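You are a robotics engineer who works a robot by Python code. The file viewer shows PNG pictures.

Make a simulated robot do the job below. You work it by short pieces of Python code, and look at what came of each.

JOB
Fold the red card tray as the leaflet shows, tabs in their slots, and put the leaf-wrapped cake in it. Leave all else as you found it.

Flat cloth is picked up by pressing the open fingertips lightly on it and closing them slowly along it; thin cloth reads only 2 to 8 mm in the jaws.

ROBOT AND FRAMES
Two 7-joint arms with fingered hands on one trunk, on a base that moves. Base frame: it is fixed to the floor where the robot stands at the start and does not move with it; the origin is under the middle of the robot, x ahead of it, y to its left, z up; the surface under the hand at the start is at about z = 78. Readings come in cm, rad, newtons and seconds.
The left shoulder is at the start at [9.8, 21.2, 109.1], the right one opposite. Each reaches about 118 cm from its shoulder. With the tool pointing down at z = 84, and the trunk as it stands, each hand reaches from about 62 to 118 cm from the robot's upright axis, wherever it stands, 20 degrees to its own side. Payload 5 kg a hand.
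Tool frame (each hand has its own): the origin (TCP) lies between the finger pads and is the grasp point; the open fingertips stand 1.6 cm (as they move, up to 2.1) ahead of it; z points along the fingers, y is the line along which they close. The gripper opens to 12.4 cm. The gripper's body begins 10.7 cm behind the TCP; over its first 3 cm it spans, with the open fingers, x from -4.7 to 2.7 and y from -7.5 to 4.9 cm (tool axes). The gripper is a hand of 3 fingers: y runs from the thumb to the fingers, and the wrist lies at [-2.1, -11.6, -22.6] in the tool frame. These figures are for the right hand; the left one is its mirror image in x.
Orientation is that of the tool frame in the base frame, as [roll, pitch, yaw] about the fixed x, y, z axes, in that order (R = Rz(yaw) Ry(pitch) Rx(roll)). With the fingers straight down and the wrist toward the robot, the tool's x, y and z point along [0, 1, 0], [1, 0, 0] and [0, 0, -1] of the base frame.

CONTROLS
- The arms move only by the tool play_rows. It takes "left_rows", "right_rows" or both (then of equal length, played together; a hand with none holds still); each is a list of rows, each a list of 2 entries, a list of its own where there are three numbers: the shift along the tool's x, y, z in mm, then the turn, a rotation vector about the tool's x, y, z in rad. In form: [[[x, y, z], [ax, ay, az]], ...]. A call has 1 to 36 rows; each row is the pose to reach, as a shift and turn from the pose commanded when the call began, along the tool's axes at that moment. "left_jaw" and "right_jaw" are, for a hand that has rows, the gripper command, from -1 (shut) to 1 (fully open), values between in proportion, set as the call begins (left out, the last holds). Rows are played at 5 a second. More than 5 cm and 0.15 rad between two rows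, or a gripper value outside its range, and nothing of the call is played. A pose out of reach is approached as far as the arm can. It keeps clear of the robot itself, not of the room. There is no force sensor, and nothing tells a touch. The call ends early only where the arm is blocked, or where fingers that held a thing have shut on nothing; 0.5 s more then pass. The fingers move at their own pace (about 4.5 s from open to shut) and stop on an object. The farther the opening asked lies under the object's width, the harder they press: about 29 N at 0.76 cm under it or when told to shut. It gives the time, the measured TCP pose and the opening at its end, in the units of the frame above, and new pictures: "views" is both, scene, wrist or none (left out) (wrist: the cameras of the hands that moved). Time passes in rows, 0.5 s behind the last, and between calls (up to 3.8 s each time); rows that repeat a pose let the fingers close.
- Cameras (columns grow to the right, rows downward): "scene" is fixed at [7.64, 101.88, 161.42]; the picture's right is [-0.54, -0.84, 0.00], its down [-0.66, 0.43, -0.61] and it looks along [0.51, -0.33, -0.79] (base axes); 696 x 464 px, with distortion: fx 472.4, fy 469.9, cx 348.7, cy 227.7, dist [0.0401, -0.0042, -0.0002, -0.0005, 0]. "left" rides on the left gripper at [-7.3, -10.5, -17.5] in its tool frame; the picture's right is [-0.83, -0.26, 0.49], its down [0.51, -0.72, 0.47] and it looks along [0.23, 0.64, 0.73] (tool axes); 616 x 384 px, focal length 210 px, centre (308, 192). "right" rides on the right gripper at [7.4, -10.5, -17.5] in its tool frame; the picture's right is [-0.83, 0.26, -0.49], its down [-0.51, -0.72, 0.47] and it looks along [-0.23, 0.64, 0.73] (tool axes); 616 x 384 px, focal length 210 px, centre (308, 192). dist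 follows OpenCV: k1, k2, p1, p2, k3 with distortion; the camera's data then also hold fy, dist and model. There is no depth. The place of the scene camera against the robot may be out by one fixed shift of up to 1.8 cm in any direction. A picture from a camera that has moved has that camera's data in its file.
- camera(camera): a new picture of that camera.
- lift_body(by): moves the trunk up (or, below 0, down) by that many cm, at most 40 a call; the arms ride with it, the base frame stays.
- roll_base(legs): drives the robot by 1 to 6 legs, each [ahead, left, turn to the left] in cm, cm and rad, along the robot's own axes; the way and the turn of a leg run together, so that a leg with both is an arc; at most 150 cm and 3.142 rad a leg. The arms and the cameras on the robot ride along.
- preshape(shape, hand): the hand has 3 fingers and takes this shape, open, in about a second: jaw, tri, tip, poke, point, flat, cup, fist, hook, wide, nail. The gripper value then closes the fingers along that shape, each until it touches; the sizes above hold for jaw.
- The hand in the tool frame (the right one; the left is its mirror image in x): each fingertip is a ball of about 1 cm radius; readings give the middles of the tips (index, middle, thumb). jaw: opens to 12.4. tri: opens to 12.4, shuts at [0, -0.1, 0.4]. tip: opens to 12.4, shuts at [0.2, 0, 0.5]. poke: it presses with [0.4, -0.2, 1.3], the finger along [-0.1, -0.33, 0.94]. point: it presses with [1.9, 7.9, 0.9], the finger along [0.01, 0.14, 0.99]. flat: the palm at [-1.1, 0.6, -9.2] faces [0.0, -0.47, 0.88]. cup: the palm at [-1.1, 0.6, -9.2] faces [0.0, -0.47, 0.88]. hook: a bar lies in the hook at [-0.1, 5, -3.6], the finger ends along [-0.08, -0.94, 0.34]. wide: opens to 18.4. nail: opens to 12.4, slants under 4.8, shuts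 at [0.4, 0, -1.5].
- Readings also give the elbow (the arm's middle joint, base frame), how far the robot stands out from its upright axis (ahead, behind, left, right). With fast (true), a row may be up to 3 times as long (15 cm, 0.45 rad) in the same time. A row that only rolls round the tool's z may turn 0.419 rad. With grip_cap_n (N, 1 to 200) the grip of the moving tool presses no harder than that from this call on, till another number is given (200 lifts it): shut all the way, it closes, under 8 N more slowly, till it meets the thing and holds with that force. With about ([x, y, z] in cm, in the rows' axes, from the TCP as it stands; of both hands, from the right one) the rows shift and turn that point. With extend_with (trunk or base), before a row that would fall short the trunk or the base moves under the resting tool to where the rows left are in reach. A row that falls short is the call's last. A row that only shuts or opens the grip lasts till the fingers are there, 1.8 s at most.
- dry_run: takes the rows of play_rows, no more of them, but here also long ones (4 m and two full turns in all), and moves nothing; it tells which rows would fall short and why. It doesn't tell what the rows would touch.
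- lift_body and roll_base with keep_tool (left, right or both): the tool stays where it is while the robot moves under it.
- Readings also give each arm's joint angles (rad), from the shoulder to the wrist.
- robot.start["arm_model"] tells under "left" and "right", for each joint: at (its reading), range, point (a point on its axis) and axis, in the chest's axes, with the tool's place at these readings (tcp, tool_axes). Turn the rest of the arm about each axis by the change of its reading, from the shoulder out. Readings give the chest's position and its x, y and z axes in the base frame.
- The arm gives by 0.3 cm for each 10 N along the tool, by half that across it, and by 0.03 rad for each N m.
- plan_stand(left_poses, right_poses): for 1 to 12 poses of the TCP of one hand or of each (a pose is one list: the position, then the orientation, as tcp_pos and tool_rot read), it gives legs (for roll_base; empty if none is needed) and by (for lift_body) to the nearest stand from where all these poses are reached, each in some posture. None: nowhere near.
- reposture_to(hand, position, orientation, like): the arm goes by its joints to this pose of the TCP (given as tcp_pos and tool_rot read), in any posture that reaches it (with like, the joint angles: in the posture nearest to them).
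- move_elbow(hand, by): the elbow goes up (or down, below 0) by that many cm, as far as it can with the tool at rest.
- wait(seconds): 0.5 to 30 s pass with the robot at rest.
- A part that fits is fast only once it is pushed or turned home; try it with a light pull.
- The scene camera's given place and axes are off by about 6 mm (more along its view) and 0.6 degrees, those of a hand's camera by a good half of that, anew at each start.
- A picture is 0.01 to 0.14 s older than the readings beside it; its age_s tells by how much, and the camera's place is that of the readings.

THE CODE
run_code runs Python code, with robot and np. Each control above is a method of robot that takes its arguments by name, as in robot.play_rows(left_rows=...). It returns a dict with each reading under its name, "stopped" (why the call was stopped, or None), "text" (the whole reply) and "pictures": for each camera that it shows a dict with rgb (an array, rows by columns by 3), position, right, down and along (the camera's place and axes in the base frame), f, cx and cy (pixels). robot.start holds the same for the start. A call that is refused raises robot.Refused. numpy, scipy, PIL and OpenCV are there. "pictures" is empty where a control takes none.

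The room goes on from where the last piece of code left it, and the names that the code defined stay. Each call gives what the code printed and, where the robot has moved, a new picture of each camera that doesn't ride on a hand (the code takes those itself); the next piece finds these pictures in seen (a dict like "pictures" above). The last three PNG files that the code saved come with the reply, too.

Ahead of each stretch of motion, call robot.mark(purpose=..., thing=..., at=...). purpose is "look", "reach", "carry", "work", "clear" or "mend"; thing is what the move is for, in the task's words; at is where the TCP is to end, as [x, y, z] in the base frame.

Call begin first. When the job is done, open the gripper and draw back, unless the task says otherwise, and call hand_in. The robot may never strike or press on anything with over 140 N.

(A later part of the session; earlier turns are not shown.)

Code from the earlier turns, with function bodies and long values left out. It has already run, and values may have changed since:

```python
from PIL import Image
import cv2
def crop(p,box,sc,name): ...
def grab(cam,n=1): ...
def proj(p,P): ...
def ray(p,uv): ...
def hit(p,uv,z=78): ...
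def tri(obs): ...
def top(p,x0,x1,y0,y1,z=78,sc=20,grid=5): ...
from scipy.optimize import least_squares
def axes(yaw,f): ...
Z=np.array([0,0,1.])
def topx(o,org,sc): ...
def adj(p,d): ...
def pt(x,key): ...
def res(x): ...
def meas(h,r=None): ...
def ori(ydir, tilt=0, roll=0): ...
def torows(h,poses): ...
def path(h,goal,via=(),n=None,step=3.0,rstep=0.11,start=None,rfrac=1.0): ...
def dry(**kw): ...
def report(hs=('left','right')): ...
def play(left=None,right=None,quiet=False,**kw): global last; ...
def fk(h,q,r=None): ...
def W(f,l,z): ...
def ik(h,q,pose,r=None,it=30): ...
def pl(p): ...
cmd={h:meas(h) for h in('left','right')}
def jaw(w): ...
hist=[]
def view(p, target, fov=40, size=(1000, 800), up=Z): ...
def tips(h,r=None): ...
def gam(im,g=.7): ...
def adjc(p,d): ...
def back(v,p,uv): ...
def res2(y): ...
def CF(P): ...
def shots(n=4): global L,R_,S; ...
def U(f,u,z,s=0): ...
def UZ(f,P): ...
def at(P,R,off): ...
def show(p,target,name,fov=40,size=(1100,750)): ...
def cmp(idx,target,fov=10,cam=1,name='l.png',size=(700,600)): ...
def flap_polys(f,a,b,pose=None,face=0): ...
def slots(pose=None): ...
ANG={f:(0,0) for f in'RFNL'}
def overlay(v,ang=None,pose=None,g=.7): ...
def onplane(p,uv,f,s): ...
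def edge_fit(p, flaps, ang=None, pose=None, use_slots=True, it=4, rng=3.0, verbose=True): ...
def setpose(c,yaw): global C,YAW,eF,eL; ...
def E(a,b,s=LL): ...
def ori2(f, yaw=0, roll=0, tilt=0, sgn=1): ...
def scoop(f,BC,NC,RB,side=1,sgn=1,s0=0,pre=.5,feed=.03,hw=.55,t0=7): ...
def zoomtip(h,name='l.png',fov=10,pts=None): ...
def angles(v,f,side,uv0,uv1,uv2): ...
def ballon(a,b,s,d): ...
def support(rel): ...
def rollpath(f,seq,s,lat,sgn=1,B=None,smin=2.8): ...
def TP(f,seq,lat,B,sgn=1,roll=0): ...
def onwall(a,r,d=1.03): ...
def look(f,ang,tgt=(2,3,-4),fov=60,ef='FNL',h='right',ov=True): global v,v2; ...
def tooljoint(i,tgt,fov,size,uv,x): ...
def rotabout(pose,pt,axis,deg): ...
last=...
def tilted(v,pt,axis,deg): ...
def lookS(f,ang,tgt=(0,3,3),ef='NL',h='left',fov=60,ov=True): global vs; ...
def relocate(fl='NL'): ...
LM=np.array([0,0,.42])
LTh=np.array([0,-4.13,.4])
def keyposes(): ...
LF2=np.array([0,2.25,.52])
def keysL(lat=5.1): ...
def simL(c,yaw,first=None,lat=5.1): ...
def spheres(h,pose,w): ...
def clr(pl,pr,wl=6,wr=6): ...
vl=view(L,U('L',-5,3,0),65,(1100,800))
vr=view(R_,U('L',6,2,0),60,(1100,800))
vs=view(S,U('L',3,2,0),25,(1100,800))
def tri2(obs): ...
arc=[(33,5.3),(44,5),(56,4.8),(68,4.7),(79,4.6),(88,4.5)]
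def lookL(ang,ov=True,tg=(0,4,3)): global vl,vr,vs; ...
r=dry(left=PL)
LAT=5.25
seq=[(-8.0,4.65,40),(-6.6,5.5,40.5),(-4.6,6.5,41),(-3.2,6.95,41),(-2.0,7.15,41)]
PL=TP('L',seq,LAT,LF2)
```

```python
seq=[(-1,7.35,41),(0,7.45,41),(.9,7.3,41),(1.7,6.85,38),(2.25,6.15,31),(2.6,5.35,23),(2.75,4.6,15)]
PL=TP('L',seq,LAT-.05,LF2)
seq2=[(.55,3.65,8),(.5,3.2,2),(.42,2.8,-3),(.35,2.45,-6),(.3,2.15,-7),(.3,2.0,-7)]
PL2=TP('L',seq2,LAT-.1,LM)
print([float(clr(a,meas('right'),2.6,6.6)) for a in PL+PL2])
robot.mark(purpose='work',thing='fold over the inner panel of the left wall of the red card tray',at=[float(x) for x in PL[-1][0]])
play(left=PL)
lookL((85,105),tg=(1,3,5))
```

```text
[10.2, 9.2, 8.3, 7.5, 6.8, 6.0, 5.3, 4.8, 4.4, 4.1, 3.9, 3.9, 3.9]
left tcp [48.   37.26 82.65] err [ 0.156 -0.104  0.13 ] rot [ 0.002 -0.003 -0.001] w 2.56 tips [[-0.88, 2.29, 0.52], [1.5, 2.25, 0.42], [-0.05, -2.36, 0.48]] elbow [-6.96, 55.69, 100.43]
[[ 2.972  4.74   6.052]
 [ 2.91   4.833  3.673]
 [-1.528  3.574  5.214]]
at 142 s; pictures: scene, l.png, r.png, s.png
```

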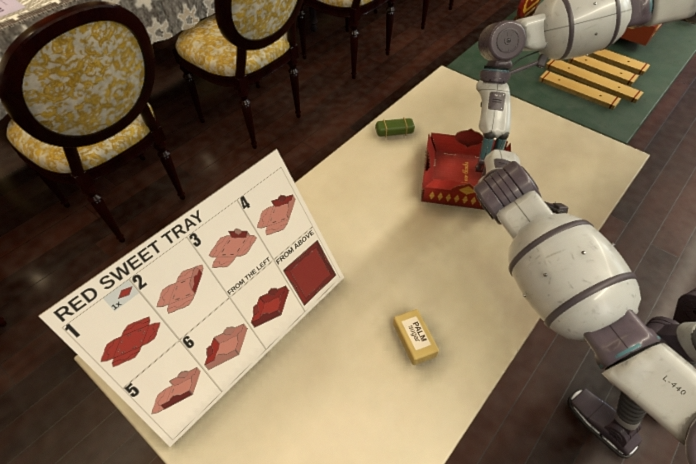

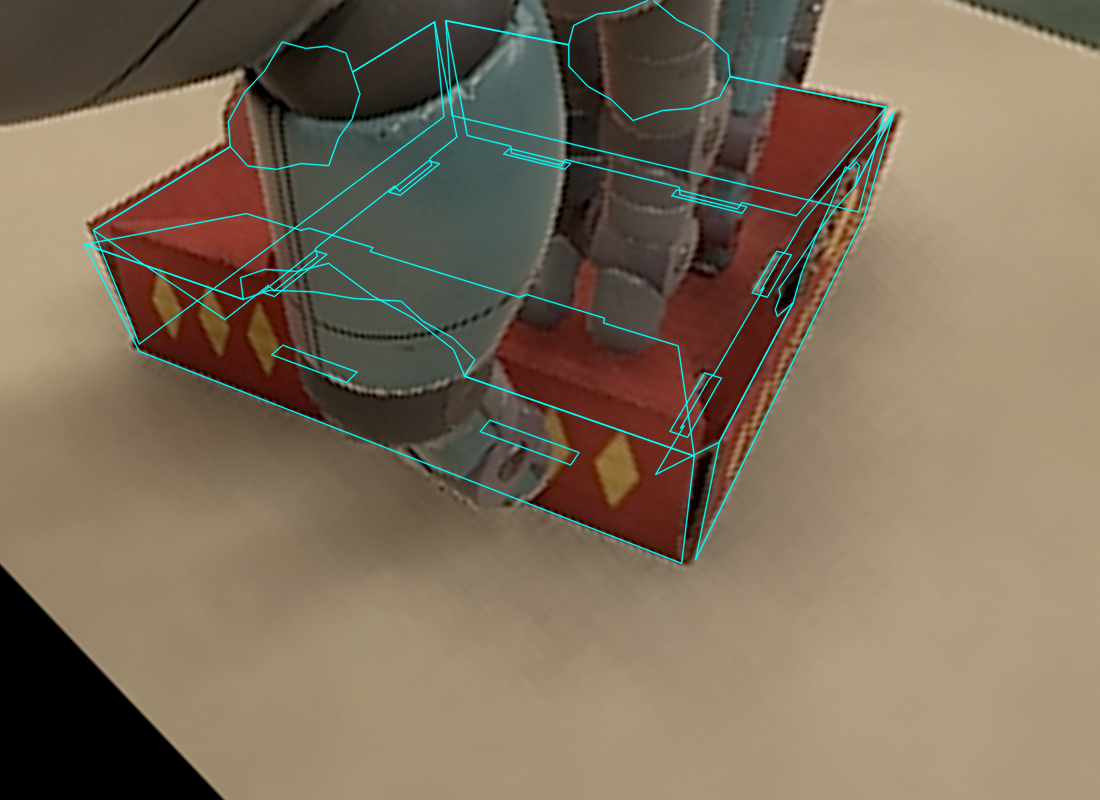

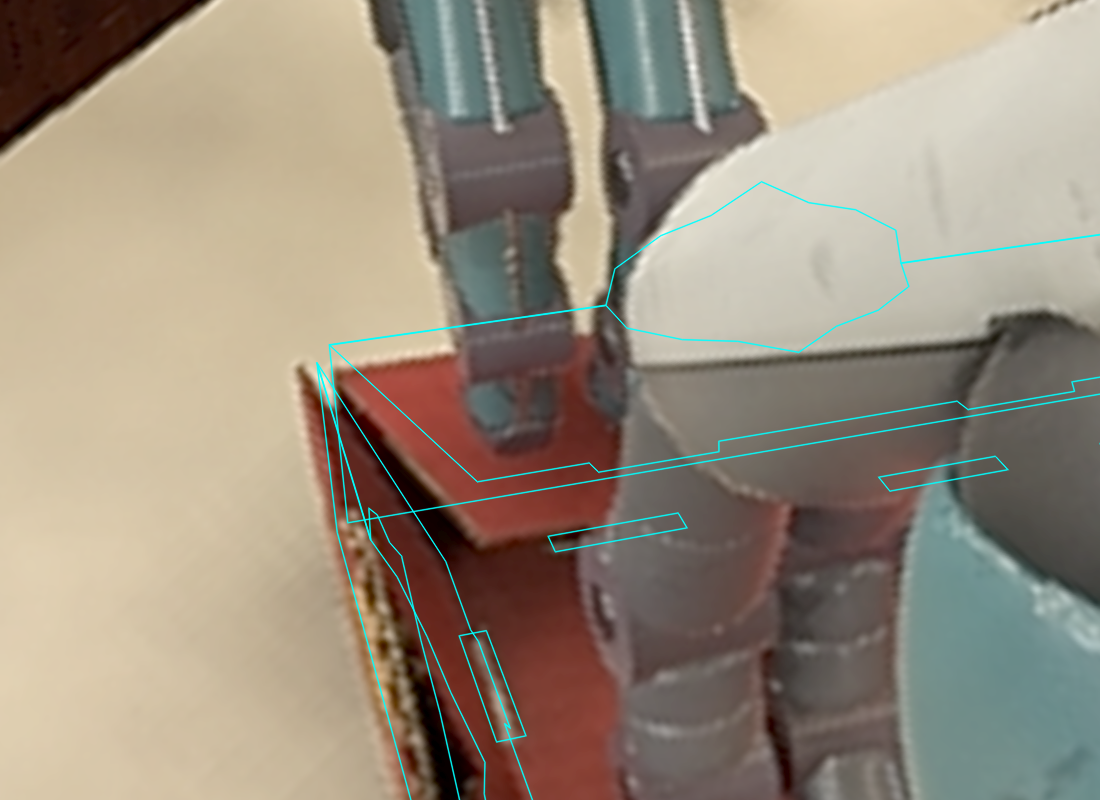

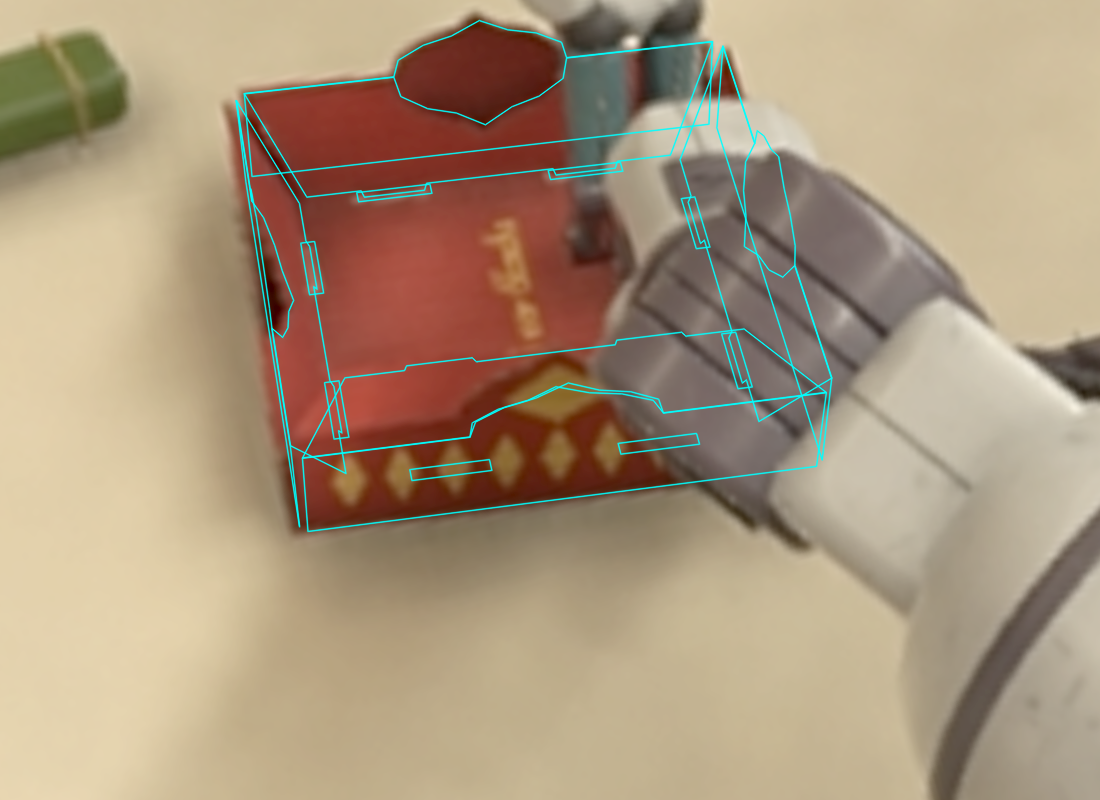

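```python
robot.mark(purpose='work',thing='press the tabs of the left wall into their slots',at=[float(x) for x in PL2[-1][0]])
play(left=PL2,left_jaw=jaw(1.0))
lookL((89,154),tg=(1,2,5),ov=False)
```

```text
left tcp [47.91 37.52 80.93] err [0.098 0.058 0.513] rot [-0.     0.001  0.005] w 1.5 tips [[-0.75, 1.29, 0.37], [1.43, 1.64, 0.47], [0.0, -1.57, 0.32]] elbow [1.42, 60.32, 103.53]
[[ 1.622  2.406  5.785]
 [ 1.947  2.262  3.604]
 [-1.214  2.804  5.049]]
at 144 s; pictures: scene, l.png, r.png, s.png
```

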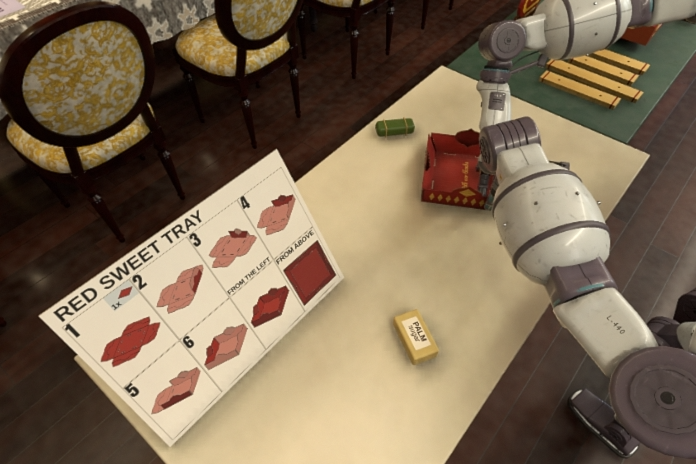

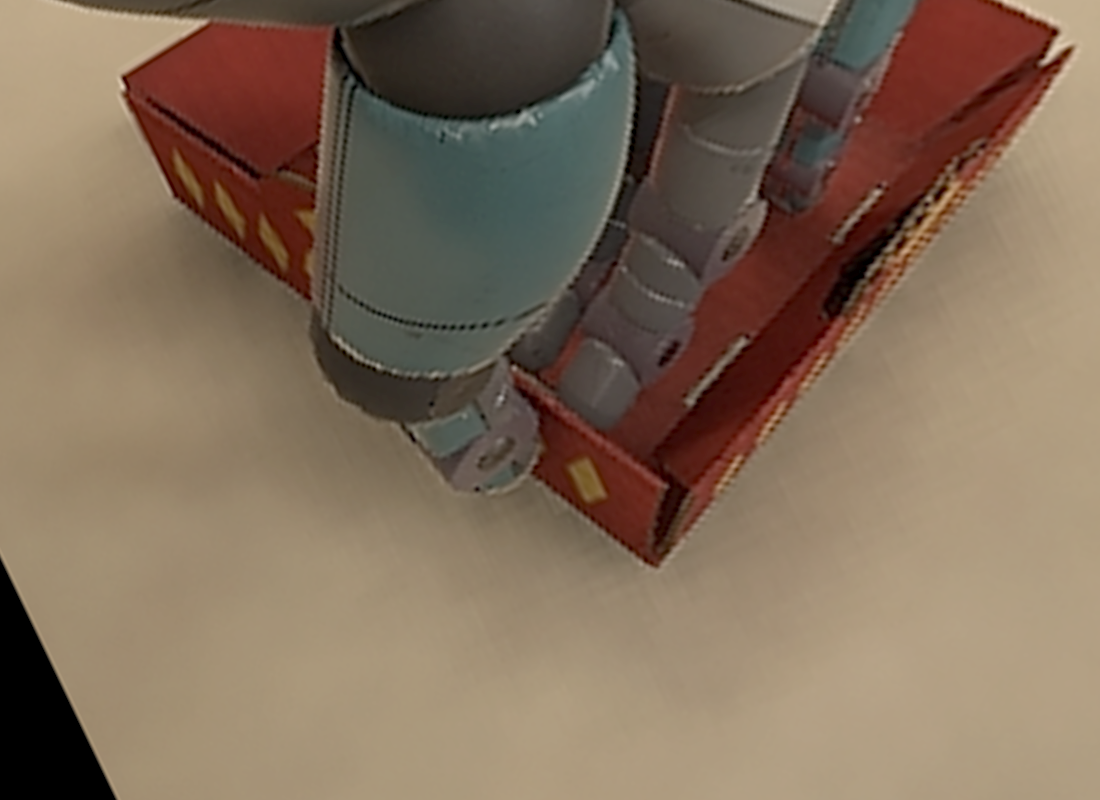

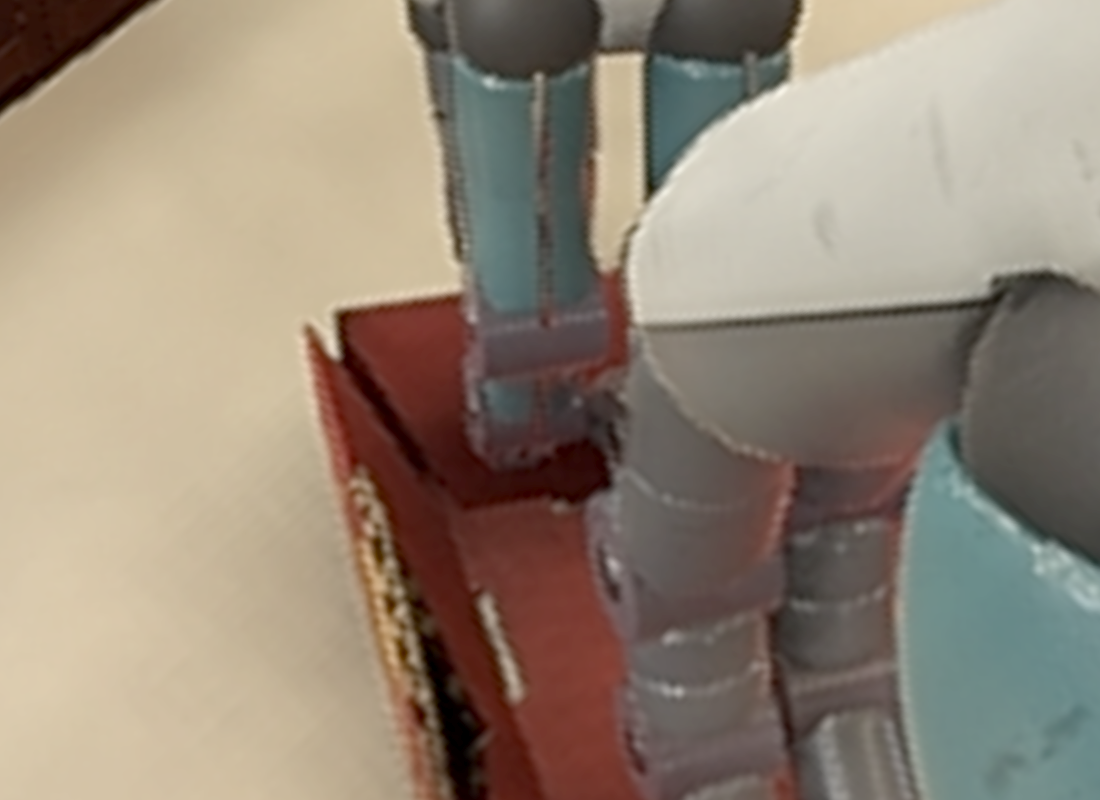

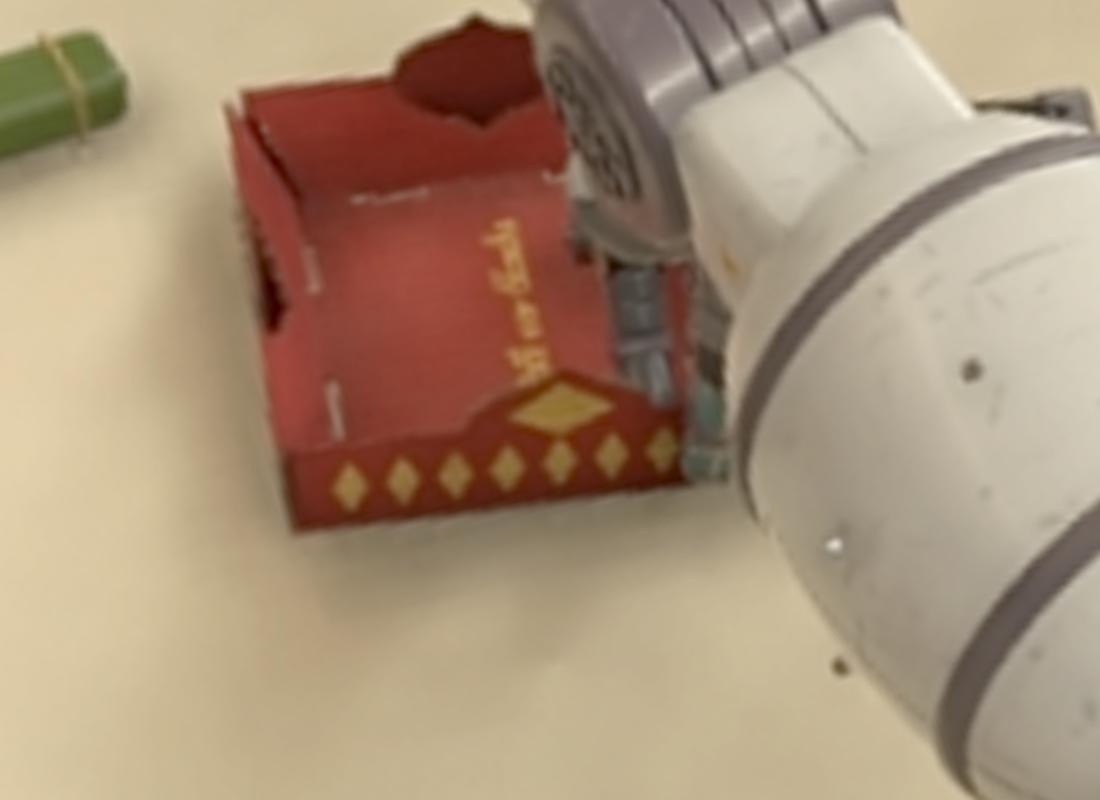

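```python
shots(10)
v=view(R_,U('L',2,1,6),18,(1000,750));Image.fromarray(gam(v['rgb'],.6)).save('r.png');Image.fromarray(overlay(v)).save('r2.png')
v=view(L,U('L',0,3,8),25,(1000,750));Image.fromarray(overlay(v)).save('l.png')
```

```text
at 144 s; pictures: r.png, r2.png, l.png
```

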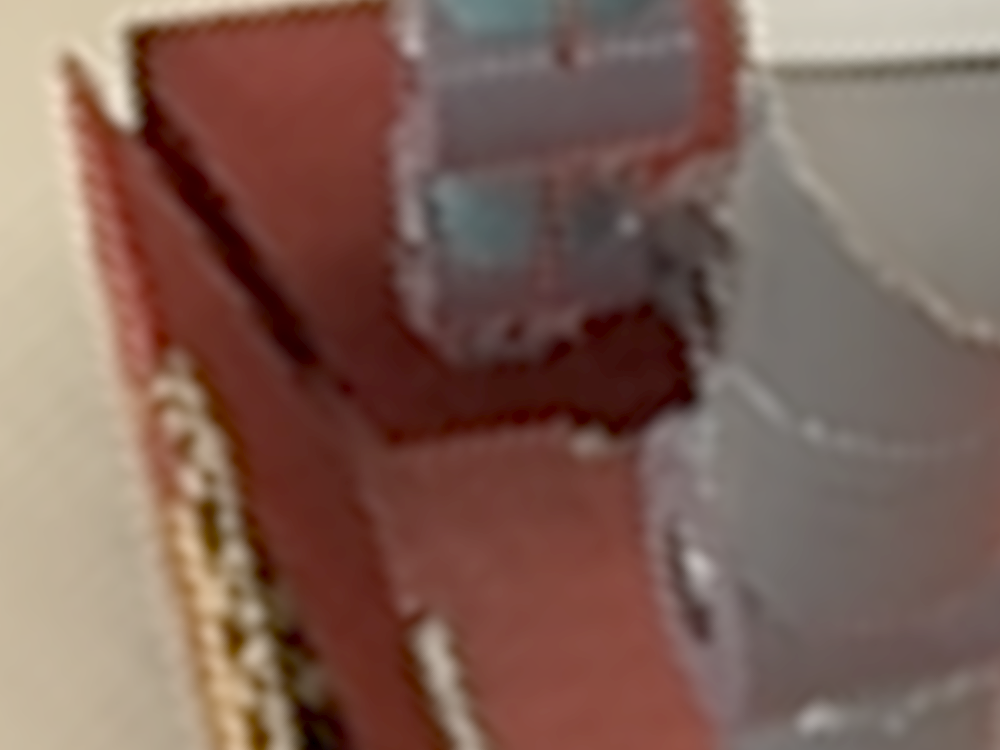

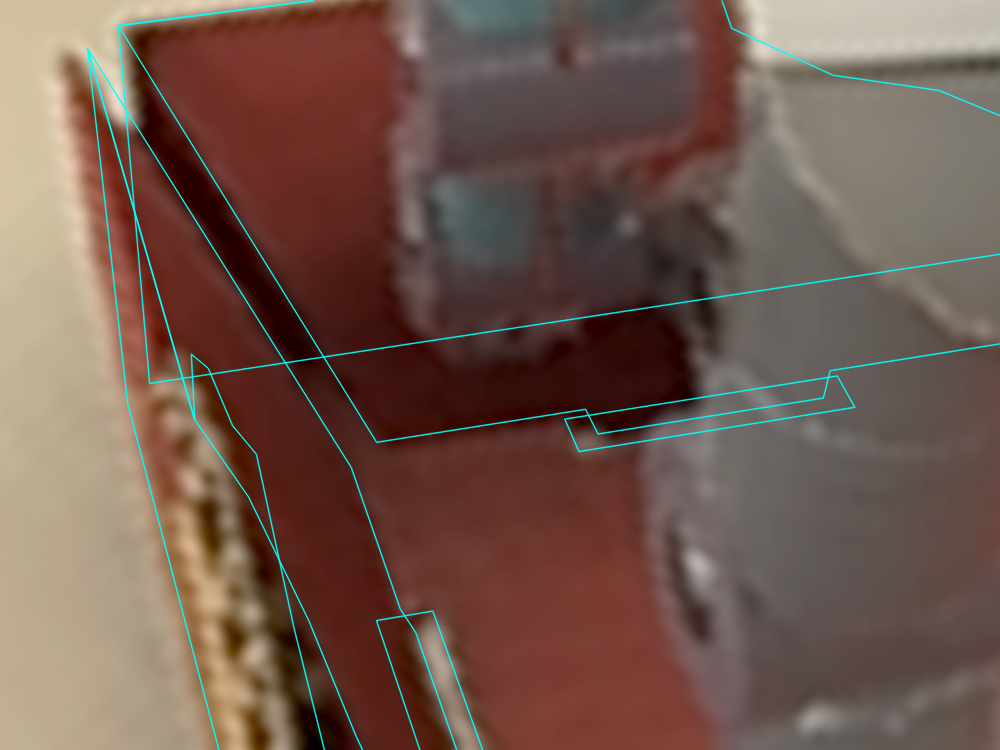

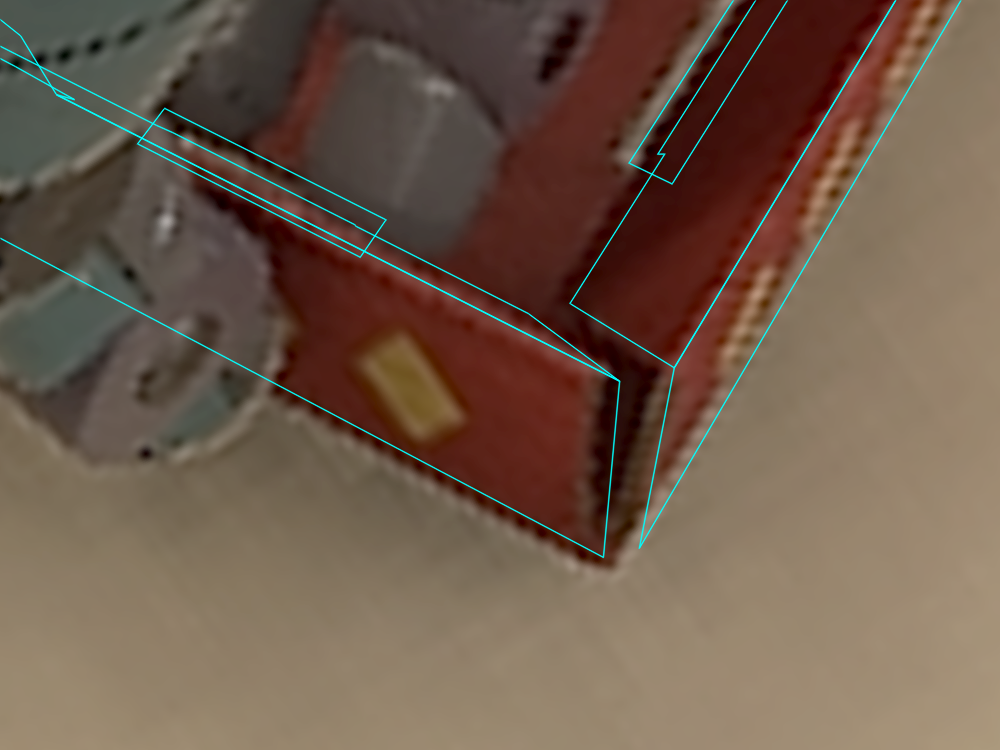

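```python
seq=[(.35,2.2,-7),(.35,2.5,-6),(.3,2.9,-5),(.25,3.5,-3),(.2,4.2,0)]
P=TP('L',seq,LAT-.1,LM)
robot.mark(purpose='clear',thing='left wall of the red card tray',at=[float(x) for x in P[-1][0]])
play(left=P,left_jaw=jaw(3.6))
lookL((89,154),tg=(1,2,5),ov=False)
```

```text
left tcp [47.95 37.6  82.48] err [ 0.248  0.034 -0.14 ] rot [-0.001  0.     0.   ] w 3.48 tips [[-0.86, 2.68, 0.54], [1.57, 2.78, 0.55], [0.0, -2.79, 0.37]] elbow [-1.59, 59.83, 103.64]
[[ 3.039  3.942  5.816]
 [ 3.139  3.93   3.386]
 [-2.432  4.108  4.956]]
at 146 s; pictures: scene, l.png, r.png, s.png
```

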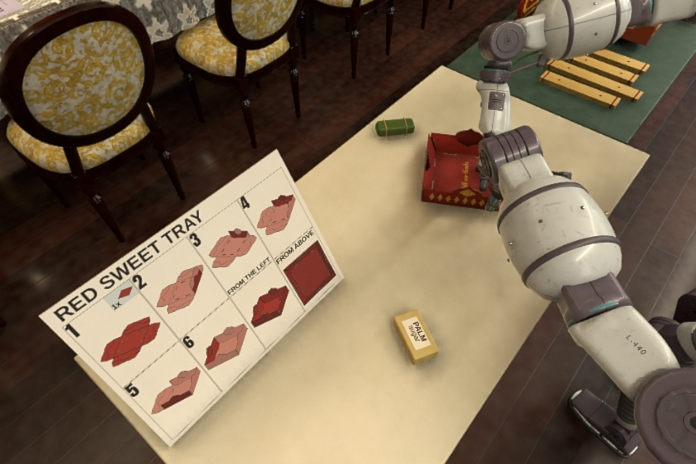

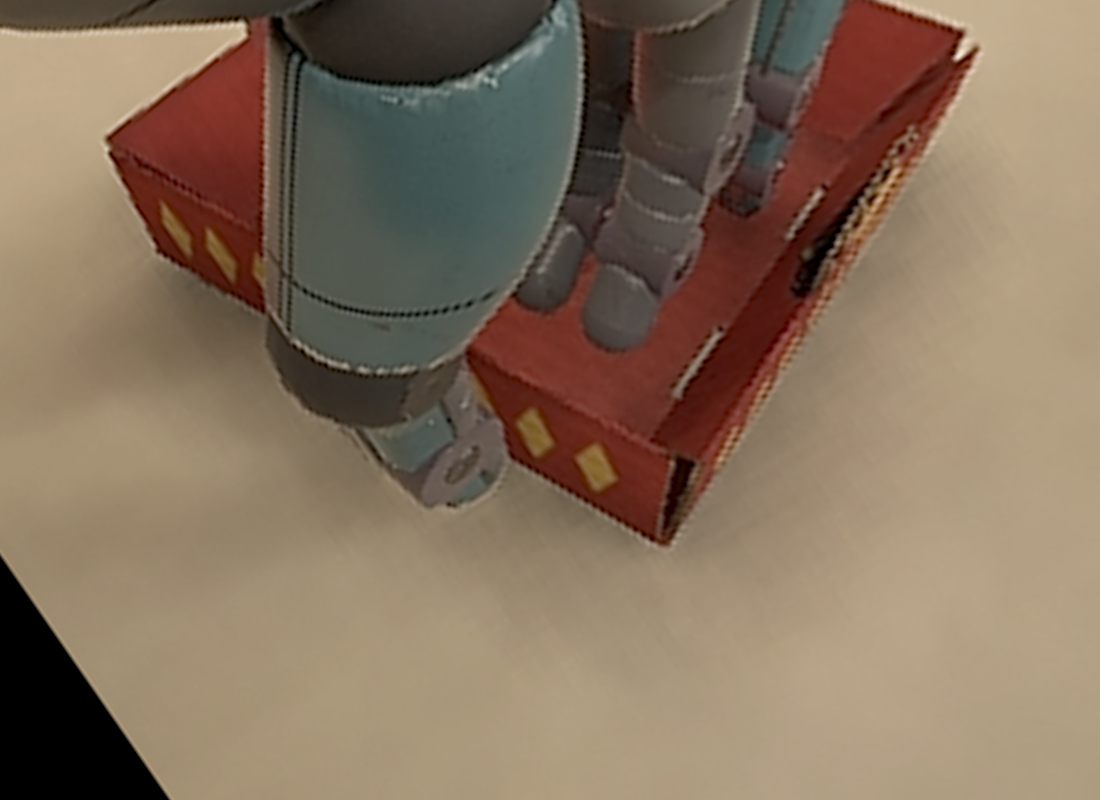

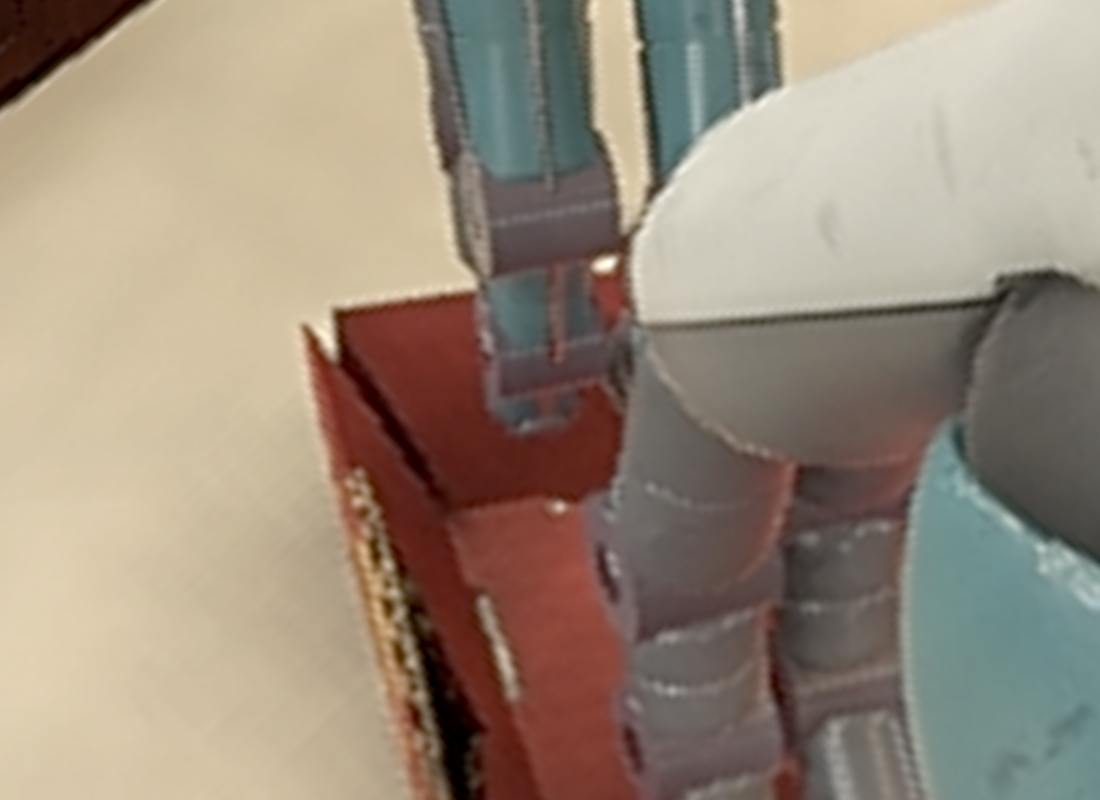

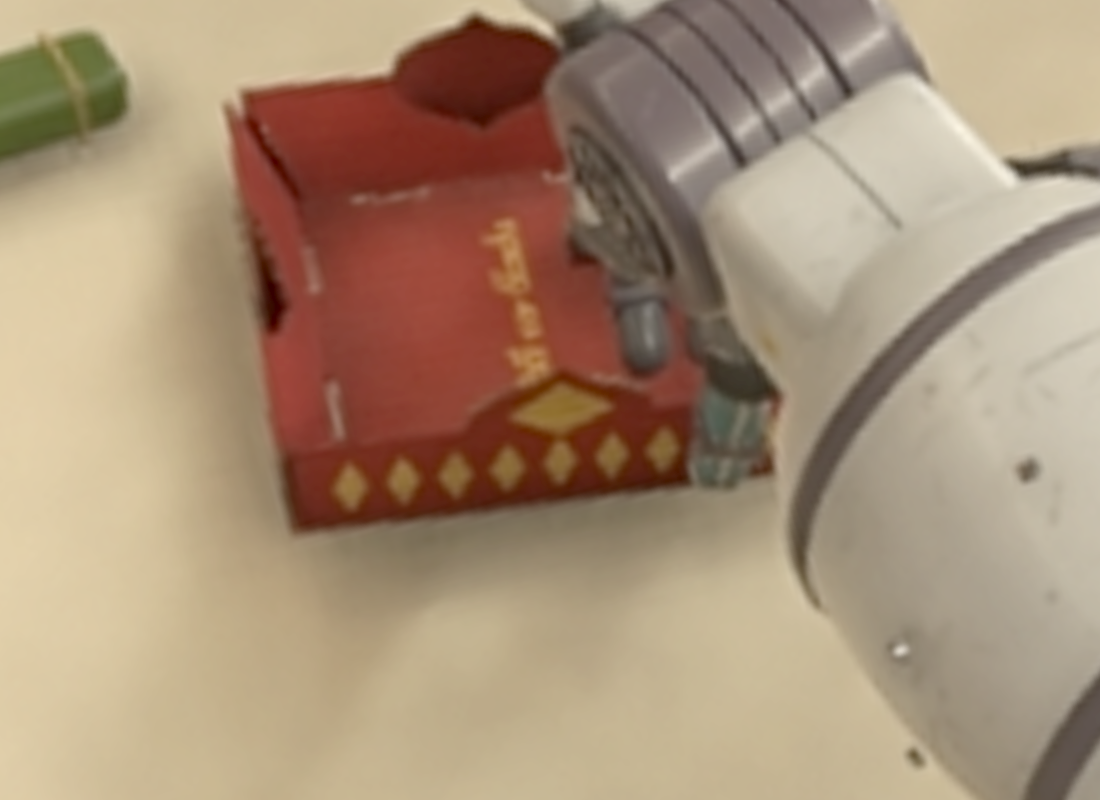

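```python
CK=np.array([80.1,38.8,79.7])
def cakebox(c,a,dims):
    ex=np.array([np.cos(a),np.sin(a),0]);ey=np.cross(Z,ex);l,w,h=np.array(dims)/2
    V=lambda i,j,k:c+i*l*ex+j*w*ey+k*h*Z
    return [np.array([V(-1,-1,k),V(1,-1,k),V(1,1,k),V(-1,1,k)]) for k in(-1,1)]+[np.array([V(i,j,-1),V(i,j,1)]) for i in(-1,1) for j in(-1,1)]
def gmask(v):
    im=v['rgb'].astype(float);return (im[...,1]>im[...,0]*1.02)&(im[...,2]<im[...,1]*.62)
cands=[]
for i,hh in enumerate(hist):
    for k in(1,2):
        p=hh[k];d=CK-p['position']
        if d@p['along']<=0:continue
        uv=proj(p,CK)
        if not(30<uv[0]<586 and 30<uv[1]<354):continue
        dist=np.linalg.norm(d);v=view(p,CK,np.degrees(2*np.arctan(8/dist)),(320,240));cands.append((gmask(v).mean(),dist,i,k,v))
cands=[c for c in cands if c[0]>.1];cands.sort(key=lambda c:c[1])
print([(round(c[0],2),round(c[1]),c[2],c[3]) for c in cands])
sel=[c[4] for c in cands[::max(1,len(cands)//11)][:11]]+[view(S,CK,7.4,(320,240))]
ims=[]
for v in sel:
    im=gam(v['rgb']).copy()
    for P in cakebox(CK,np.arctan2(.92,.4),(10,4.5,3.5)):cv2.polylines(im,[np.round(proj(v,P)*16).astype(np.int32)],True,(0,255,255),1,cv2.LINE_AA,4)
    ims.append(im)
while len(ims)<12:ims.append(np.zeros_like(ims[0]))
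Image.fromarray(np.vstack([np.hstack(ims[i*4:i*4+4]) for i in range(3)])).save('c.png')
```

```text
[(np.float64(0.16), 23, 32, 1), (np.float64(0.16), 23, 31, 1), (np.float64(0.16), 23, 30, 1), (np.float64(0.16), 24, 29, 1), (np.float64(0.15), 25, 35, 1), (np.float64(0.15), 27, 37, 1), (np.float64(0.15), 28, 36, 1), (np.float64(0.14), 28, 33, 1), (np.float64(0.14), 28, 34, 1), (np.float64(0.15), 30, 38, 1), (np.float64(0.12), 31, 41, 1), (np.float64(0.12), 31, 40, 1), (np.float64(0.13), 31, 39, 1), (np.float64(0.14), 32, 42, 1), (np.float64(0.13), 35, 11, 2), (np.float64(0.12), 38, 22, 2), (np.float64(0.12), 38, 23, 2), (np.float64(0.14), 40, 17, 2), (np.float64(0.1), 45, 13, 1), (np.float64(0.1), 45, 15, 1)]
at 146 s; pictures: c.png
```

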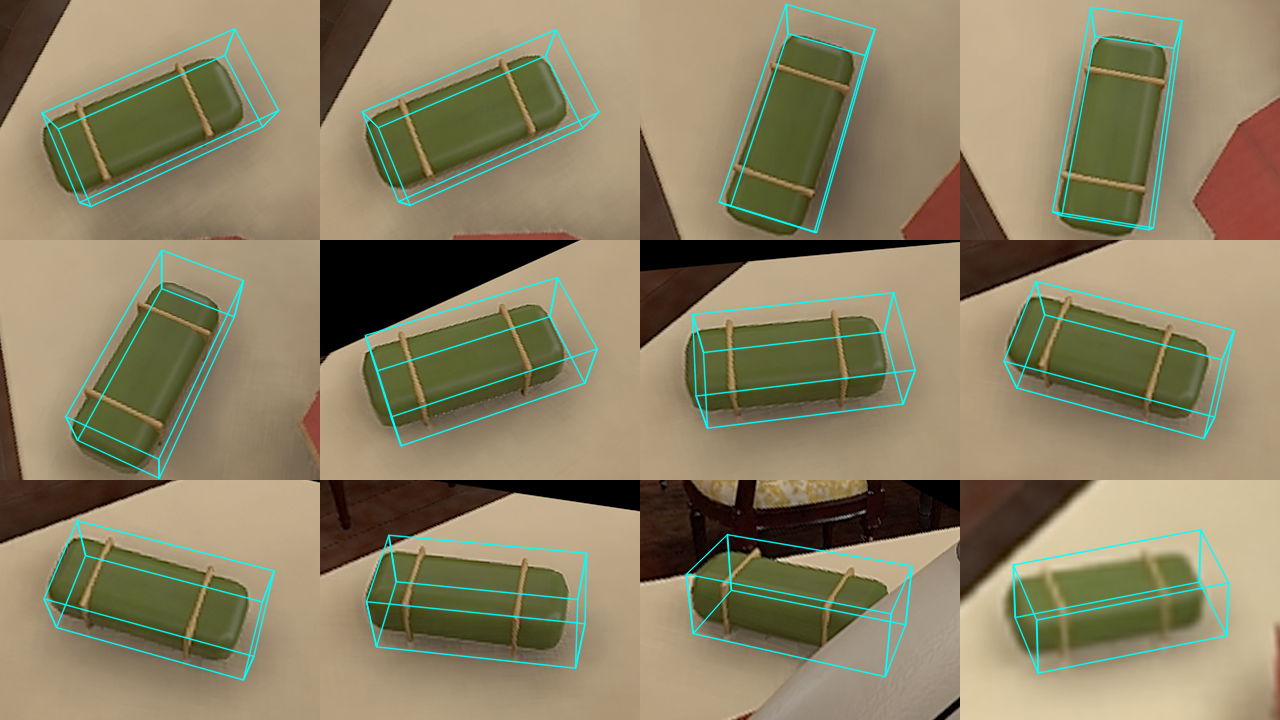

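```python
vs_=[sel[i] for i in(0,2,3,4,5,6,7,9,11)]
obs=[]
for v in vs_:
    m=cv2.morphologyEx(gmask(v).astype(np.uint8),cv2.MORPH_OPEN,np.ones((5,5)));yy,xx=np.nonzero(m);pts=np.c_[xx,yy]+.5
    for th in np.linspace(0,2*np.pi,36,endpoint=False):
        d=np.array([np.cos(th),np.sin(th)]);h=((pts-[v['cx'],v['cy']])@d).max()+.5
        n=d[0]*v['right']+d[1]*v['down']-h/v['f']*v['along'];n/=np.linalg.norm(n);obs.append(np.r_[n,n@v['position']])
obs=np.array(obs)
def res(x):
    c=x[:3];ex=np.array([np.cos(x[3]),np.sin(x[3]),0]);A=np.array([ex,np.cross(Z,ex),Z])
    return obs[:,:3]@c+np.abs(obs[:,:3]@A.T)@(x[4:7]/2-x[7])+x[7]-obs[:,3]
F=least_squares(res,np.r_[CK,1.16,10,4,3.3,.8],loss='soft_l1',f_scale=.1);print(F.x,np.std(F.fun))
ck=F.x[:3];ca=F.x[3]
gy=np.array([np.sin(ca),-np.cos(ca),0])
LG=np.array([.2,0,.45])
grasp=at(np.r_[ck[:2],78+1.65],ori(gy,0),LG);pre=(grasp[0]+5.5*Z,grasp[1])
PL=path('left',pre,via=[cmd['left'][0]+11*Z,cmd['left'][0]+12*Z,pre[0]+8*Z],n=18)
rrest=(np.array([52,8,98.]),ori([np.cos(1.5),np.sin(1.5),0],0))
r0=cmd['right'][0]
PR=path('right',rrest,via=[r0+10*Z,r0+14*Z],n=12)+[rrest]*6
print([float(clr(a,b,7,6.6)) for a,b in zip(PL,PR)])
for a,b in zip(PL,PR):print(UZ('L',spheres('left',a,7)[0][1]),UZ('L',spheres('left',a,7)[0][2]),UZ('R',spheres('right',b,7)[0][1]))
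for h,P in(('left',PL+[grasp]),('right',PR)):
    q=np.array(last[h+'_joint angles'])
    for p in P:q,e=ik(h,q,p)
    print(h,q,e,fk(h,q)[2][[3,5]])
r=dry(left=PL,right=PR)
```

```text
[80.569 39.329 79.633  1.126  9.564  3.629  2.086  0.837] 0.07982527333504465
[3.2, 3.1, 3.0, 2.6, 2.5, 3.6, 6.9, 11.0, 15.5, 19.4, 20.9, 21.5, 21.8, 22.3, 23.0, 23.3, 23.3, 23.3]
[4.695 4.527 3.537] [-4.3    4.627  5.163] [ 6.574  1.042 -2.914]
[4.686 5.749 3.492] [-4.294  5.849  5.198] [ 6.468  3.119 -2.676]
[4.729 7.782 3.356] [-4.226  7.882  5.195] [ 6.214  6.323 -2.494]
[ 5.146 10.476  2.801] [-3.77  10.576  4.82 ] [ 5.712  9.527 -2.907]
[ 6.447 12.633  1.329] [-2.423 12.733  3.538] [ 4.841 12.253 -4.303]
[ 8.296 13.718 -0.706] [-0.525 13.818  1.691] [ 3.689 14.269 -6.437]
[10.269 14.183 -2.87 ] [ 1.501 14.283 -0.287] [ 2.4   15.77  -8.908]
[12.266 14.318 -5.059] [ 3.554 14.418 -2.29 ] [  1.04   16.964 -11.538]
[14.262 14.24  -7.249] [ 5.611 14.34  -4.295] [ -0.365  17.971 -14.262]
[16.25  13.998 -9.431] [ 7.664 14.098 -6.294] [ -1.753  18.827 -16.96 ]
[ 18.225  13.609 -11.601] [ 9.708 13.709 -8.283] [ -2.662  19.336 -18.733]
[ 20.182  13.067 -13.753] [ 11.737  13.167 -10.254] [ -2.968  19.5   -19.329]
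[ 22.108  12.344 -15.874] [ 13.739  12.444 -12.196] [ -2.968  19.5   -19.329]
[ 23.978  11.369 -17.939] [ 15.69   11.469 -14.084] [ -2.968  19.5   -19.329]
[ 25.63   10.052 -19.772] [ 17.421  10.152 -15.751] [ -2.968  19.5   -19.329]
[ 26.594   8.631 -20.863] [ 18.446   8.731 -16.72 ] [ -2.968  19.5   -19.329]
[ 26.883   7.506 -21.219] [ 18.771   7.606 -17.005] [ -2.968  19.5   -19.329]
[ 26.897   7.1   -21.253] [ 18.797   7.2   -17.015] [ -2.968  19.5   -19.329]
left [ 0.864  0.663 -0.356  1.352  0.956 -1.085 -0.348] 0.001765737819228271 [[ 26.888  49.609  99.647]
 [ 70.947  46.05  102.656]]
right [ 1.646  0.642 -1.514  2.084  1.383 -0.941 -0.082] 0.008071750000447355 [[ 43.836 -46.975 120.76 ]
 [ 53.312  -3.696 120.551]]
every row is in reach
left fingertips at the last pose, as now bent (base frame): [[82.7, 37.2, 85.0], [83.8, 39.2, 85.0], [78.1, 40.3, 85.1]]
right fingertips at the last pose, as now bent (base frame): [[51.5, 12.4, 97.5], [54.0, 12.3, 97.5], [51.7, 3.4, 97.7]]
at 146 s; pictures: scene
```

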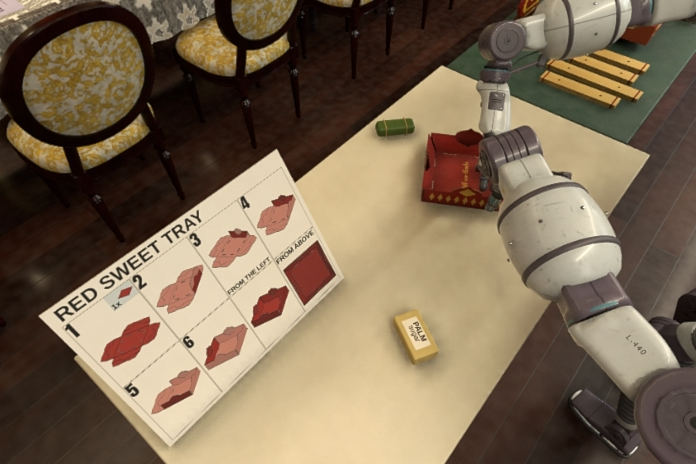

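```python
grasp=at(np.r_[ck[:2],78+1.55],ori(gy,0),LG);grasp=(grasp[0]-[.15,0,0],grasp[1])
l0=cmd['left'][0]
PL=path('left',grasp,via=[l0+9*Z,l0+10*Z,grasp[0]+11*Z,grasp[0]+9*Z],n=21,rfrac=.8)
rup=(r0+1.6*Z,cmd['right'][1])
PR=[(r0+.6*Z,rup[1]),rup]+path('right',rrest,via=[r0+10*Z,r0+14*Z],n=12,start=rup)[1:]
PR+=[rrest]*(len(PL)-len(PR))
print([float(clr(a,b,7,6.6)) for a,b in zip(PL,PR)])
for a in PL:print(UZ('L',spheres('left',a,7)[0][2]),a[0]-grasp[0])
r=dry(left=PL,right=PR)
```

```text
[3.2, 3.2, 3.1, 2.5, 1.7, 2.1, 4.5, 8.2, 12.4, 16.4, 18.8, 20.2, 20.9, 21.2, 21.6, 22.2, 22.8, 23.0, 23.1, 23.2, 23.2]
[-4.3    4.532  5.162] [-32.631  -1.583   2.932]
[-4.294  5.466  5.193] [-32.624  -1.582   3.866]
[-4.227  7.019  5.186] [-32.528  -1.578   5.419]
[-3.794  9.095  4.829] [-31.913  -1.548   7.495]
[-2.492 10.865  3.598] [-30.055  -1.458   9.265]
[-0.776 11.762  1.945] [-27.609  -1.339  10.162]
[ 1.03  12.202  0.2  ] [-25.036  -1.214  10.602]
[ 2.861 12.397 -1.568] [-22.431  -1.088  10.797]
[ 4.699 12.431 -3.341] [-19.819  -0.961  10.831]
[ 6.539 12.341 -5.113] [-17.209  -0.835  10.741]
[ 8.376 12.141 -6.882] [-14.604  -0.708  10.541]
[10.208 11.829 -8.643] [-12.01   -0.583  10.229]
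[ 12.029  11.384 -10.391] [-9.436 -0.458  9.784]
[ 13.827  10.765 -12.113] [-6.899 -0.335  9.165]
[ 15.57    9.881 -13.777] [-4.443 -0.215  8.281]
[ 17.146   8.541 -15.328] [-2.208 -0.107  6.941]
[ 18.249   6.504 -16.461] [-0.629 -0.031  4.904]
[ 18.62    4.399 -16.843] [-0.097 -0.005  2.799]
[ 18.682   2.846 -16.907] [-0.008 -0.     1.246]
[ 18.688   1.912 -16.913] [-0.    -0.     0.312]
[ 18.688   1.6   -16.913] [0. 0. 0.]
every row is in reach
left fingertips at the last pose, as now bent (base frame): [[82.6, 37.2, 79.4], [83.6, 39.2, 79.4], [77.9, 40.3, 79.5]]
right fingertips at the last pose, as now bent (base frame): [[51.5, 12.4, 97.5], [54.0, 12.3, 97.5], [51.7, 3.4, 97.7]]
at 146 s; pictures: scene
```

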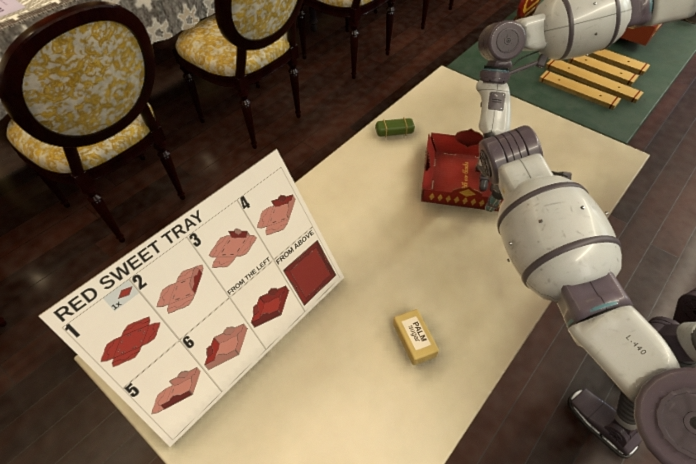

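```python
PL=[cmd['left']]*2+PL;PR+=[rrest]*2
print(min(clr(a,b,7,6.6) for a,b in zip(PL,PR)))
robot.mark(purpose='reach',thing='leaf-wrapped cake',at=[float(x) for x in grasp[0]])
play(left=PL,right=PR,left_jaw=jaw(6.6))
shots(6)
print(tips('left')-ck)
v=show(L,ck,'l.png',50)
v=view(R_,W(0,0,80),40,(1100,800));Image.fromarray(gam(v['rgb'])).save('r.png')
v=view(S,W(5,-3,80),28,(1100,800));Image.fromarray(gam(v['rgb'])).save('s.png')
```

```text
2.9
left tcp [80.59 39.19 79.95] err [ 0.257  0.042 -0.05 ] rot [-0.001 -0.002 -0.006] w 6.29 tips [[-0.82, 4.08, 0.53], [1.46, 4.16, 0.52], [-0.08, -4.41, 0.42]] elbow [27.13, 49.23, 99.17]
right tcp [51.86  8.01 97.9 ] err [-0.14  0.01 -0.1 ] rot [0.002 0.002 0.006] w 6.96 tips [[0.78, 4.54, 0.52], [-1.56, 4.43, 0.5], [-0.04, -4.59, 0.29]] elbow [44.02, -47.13, 120.5]
[[ 3.337 -2.655 -0.202]
 [ 4.403 -0.638 -0.192]
 [-3.982  1.71  -0.114]]
at 151 s; pictures: scene, l.png, r.png, s.png
```

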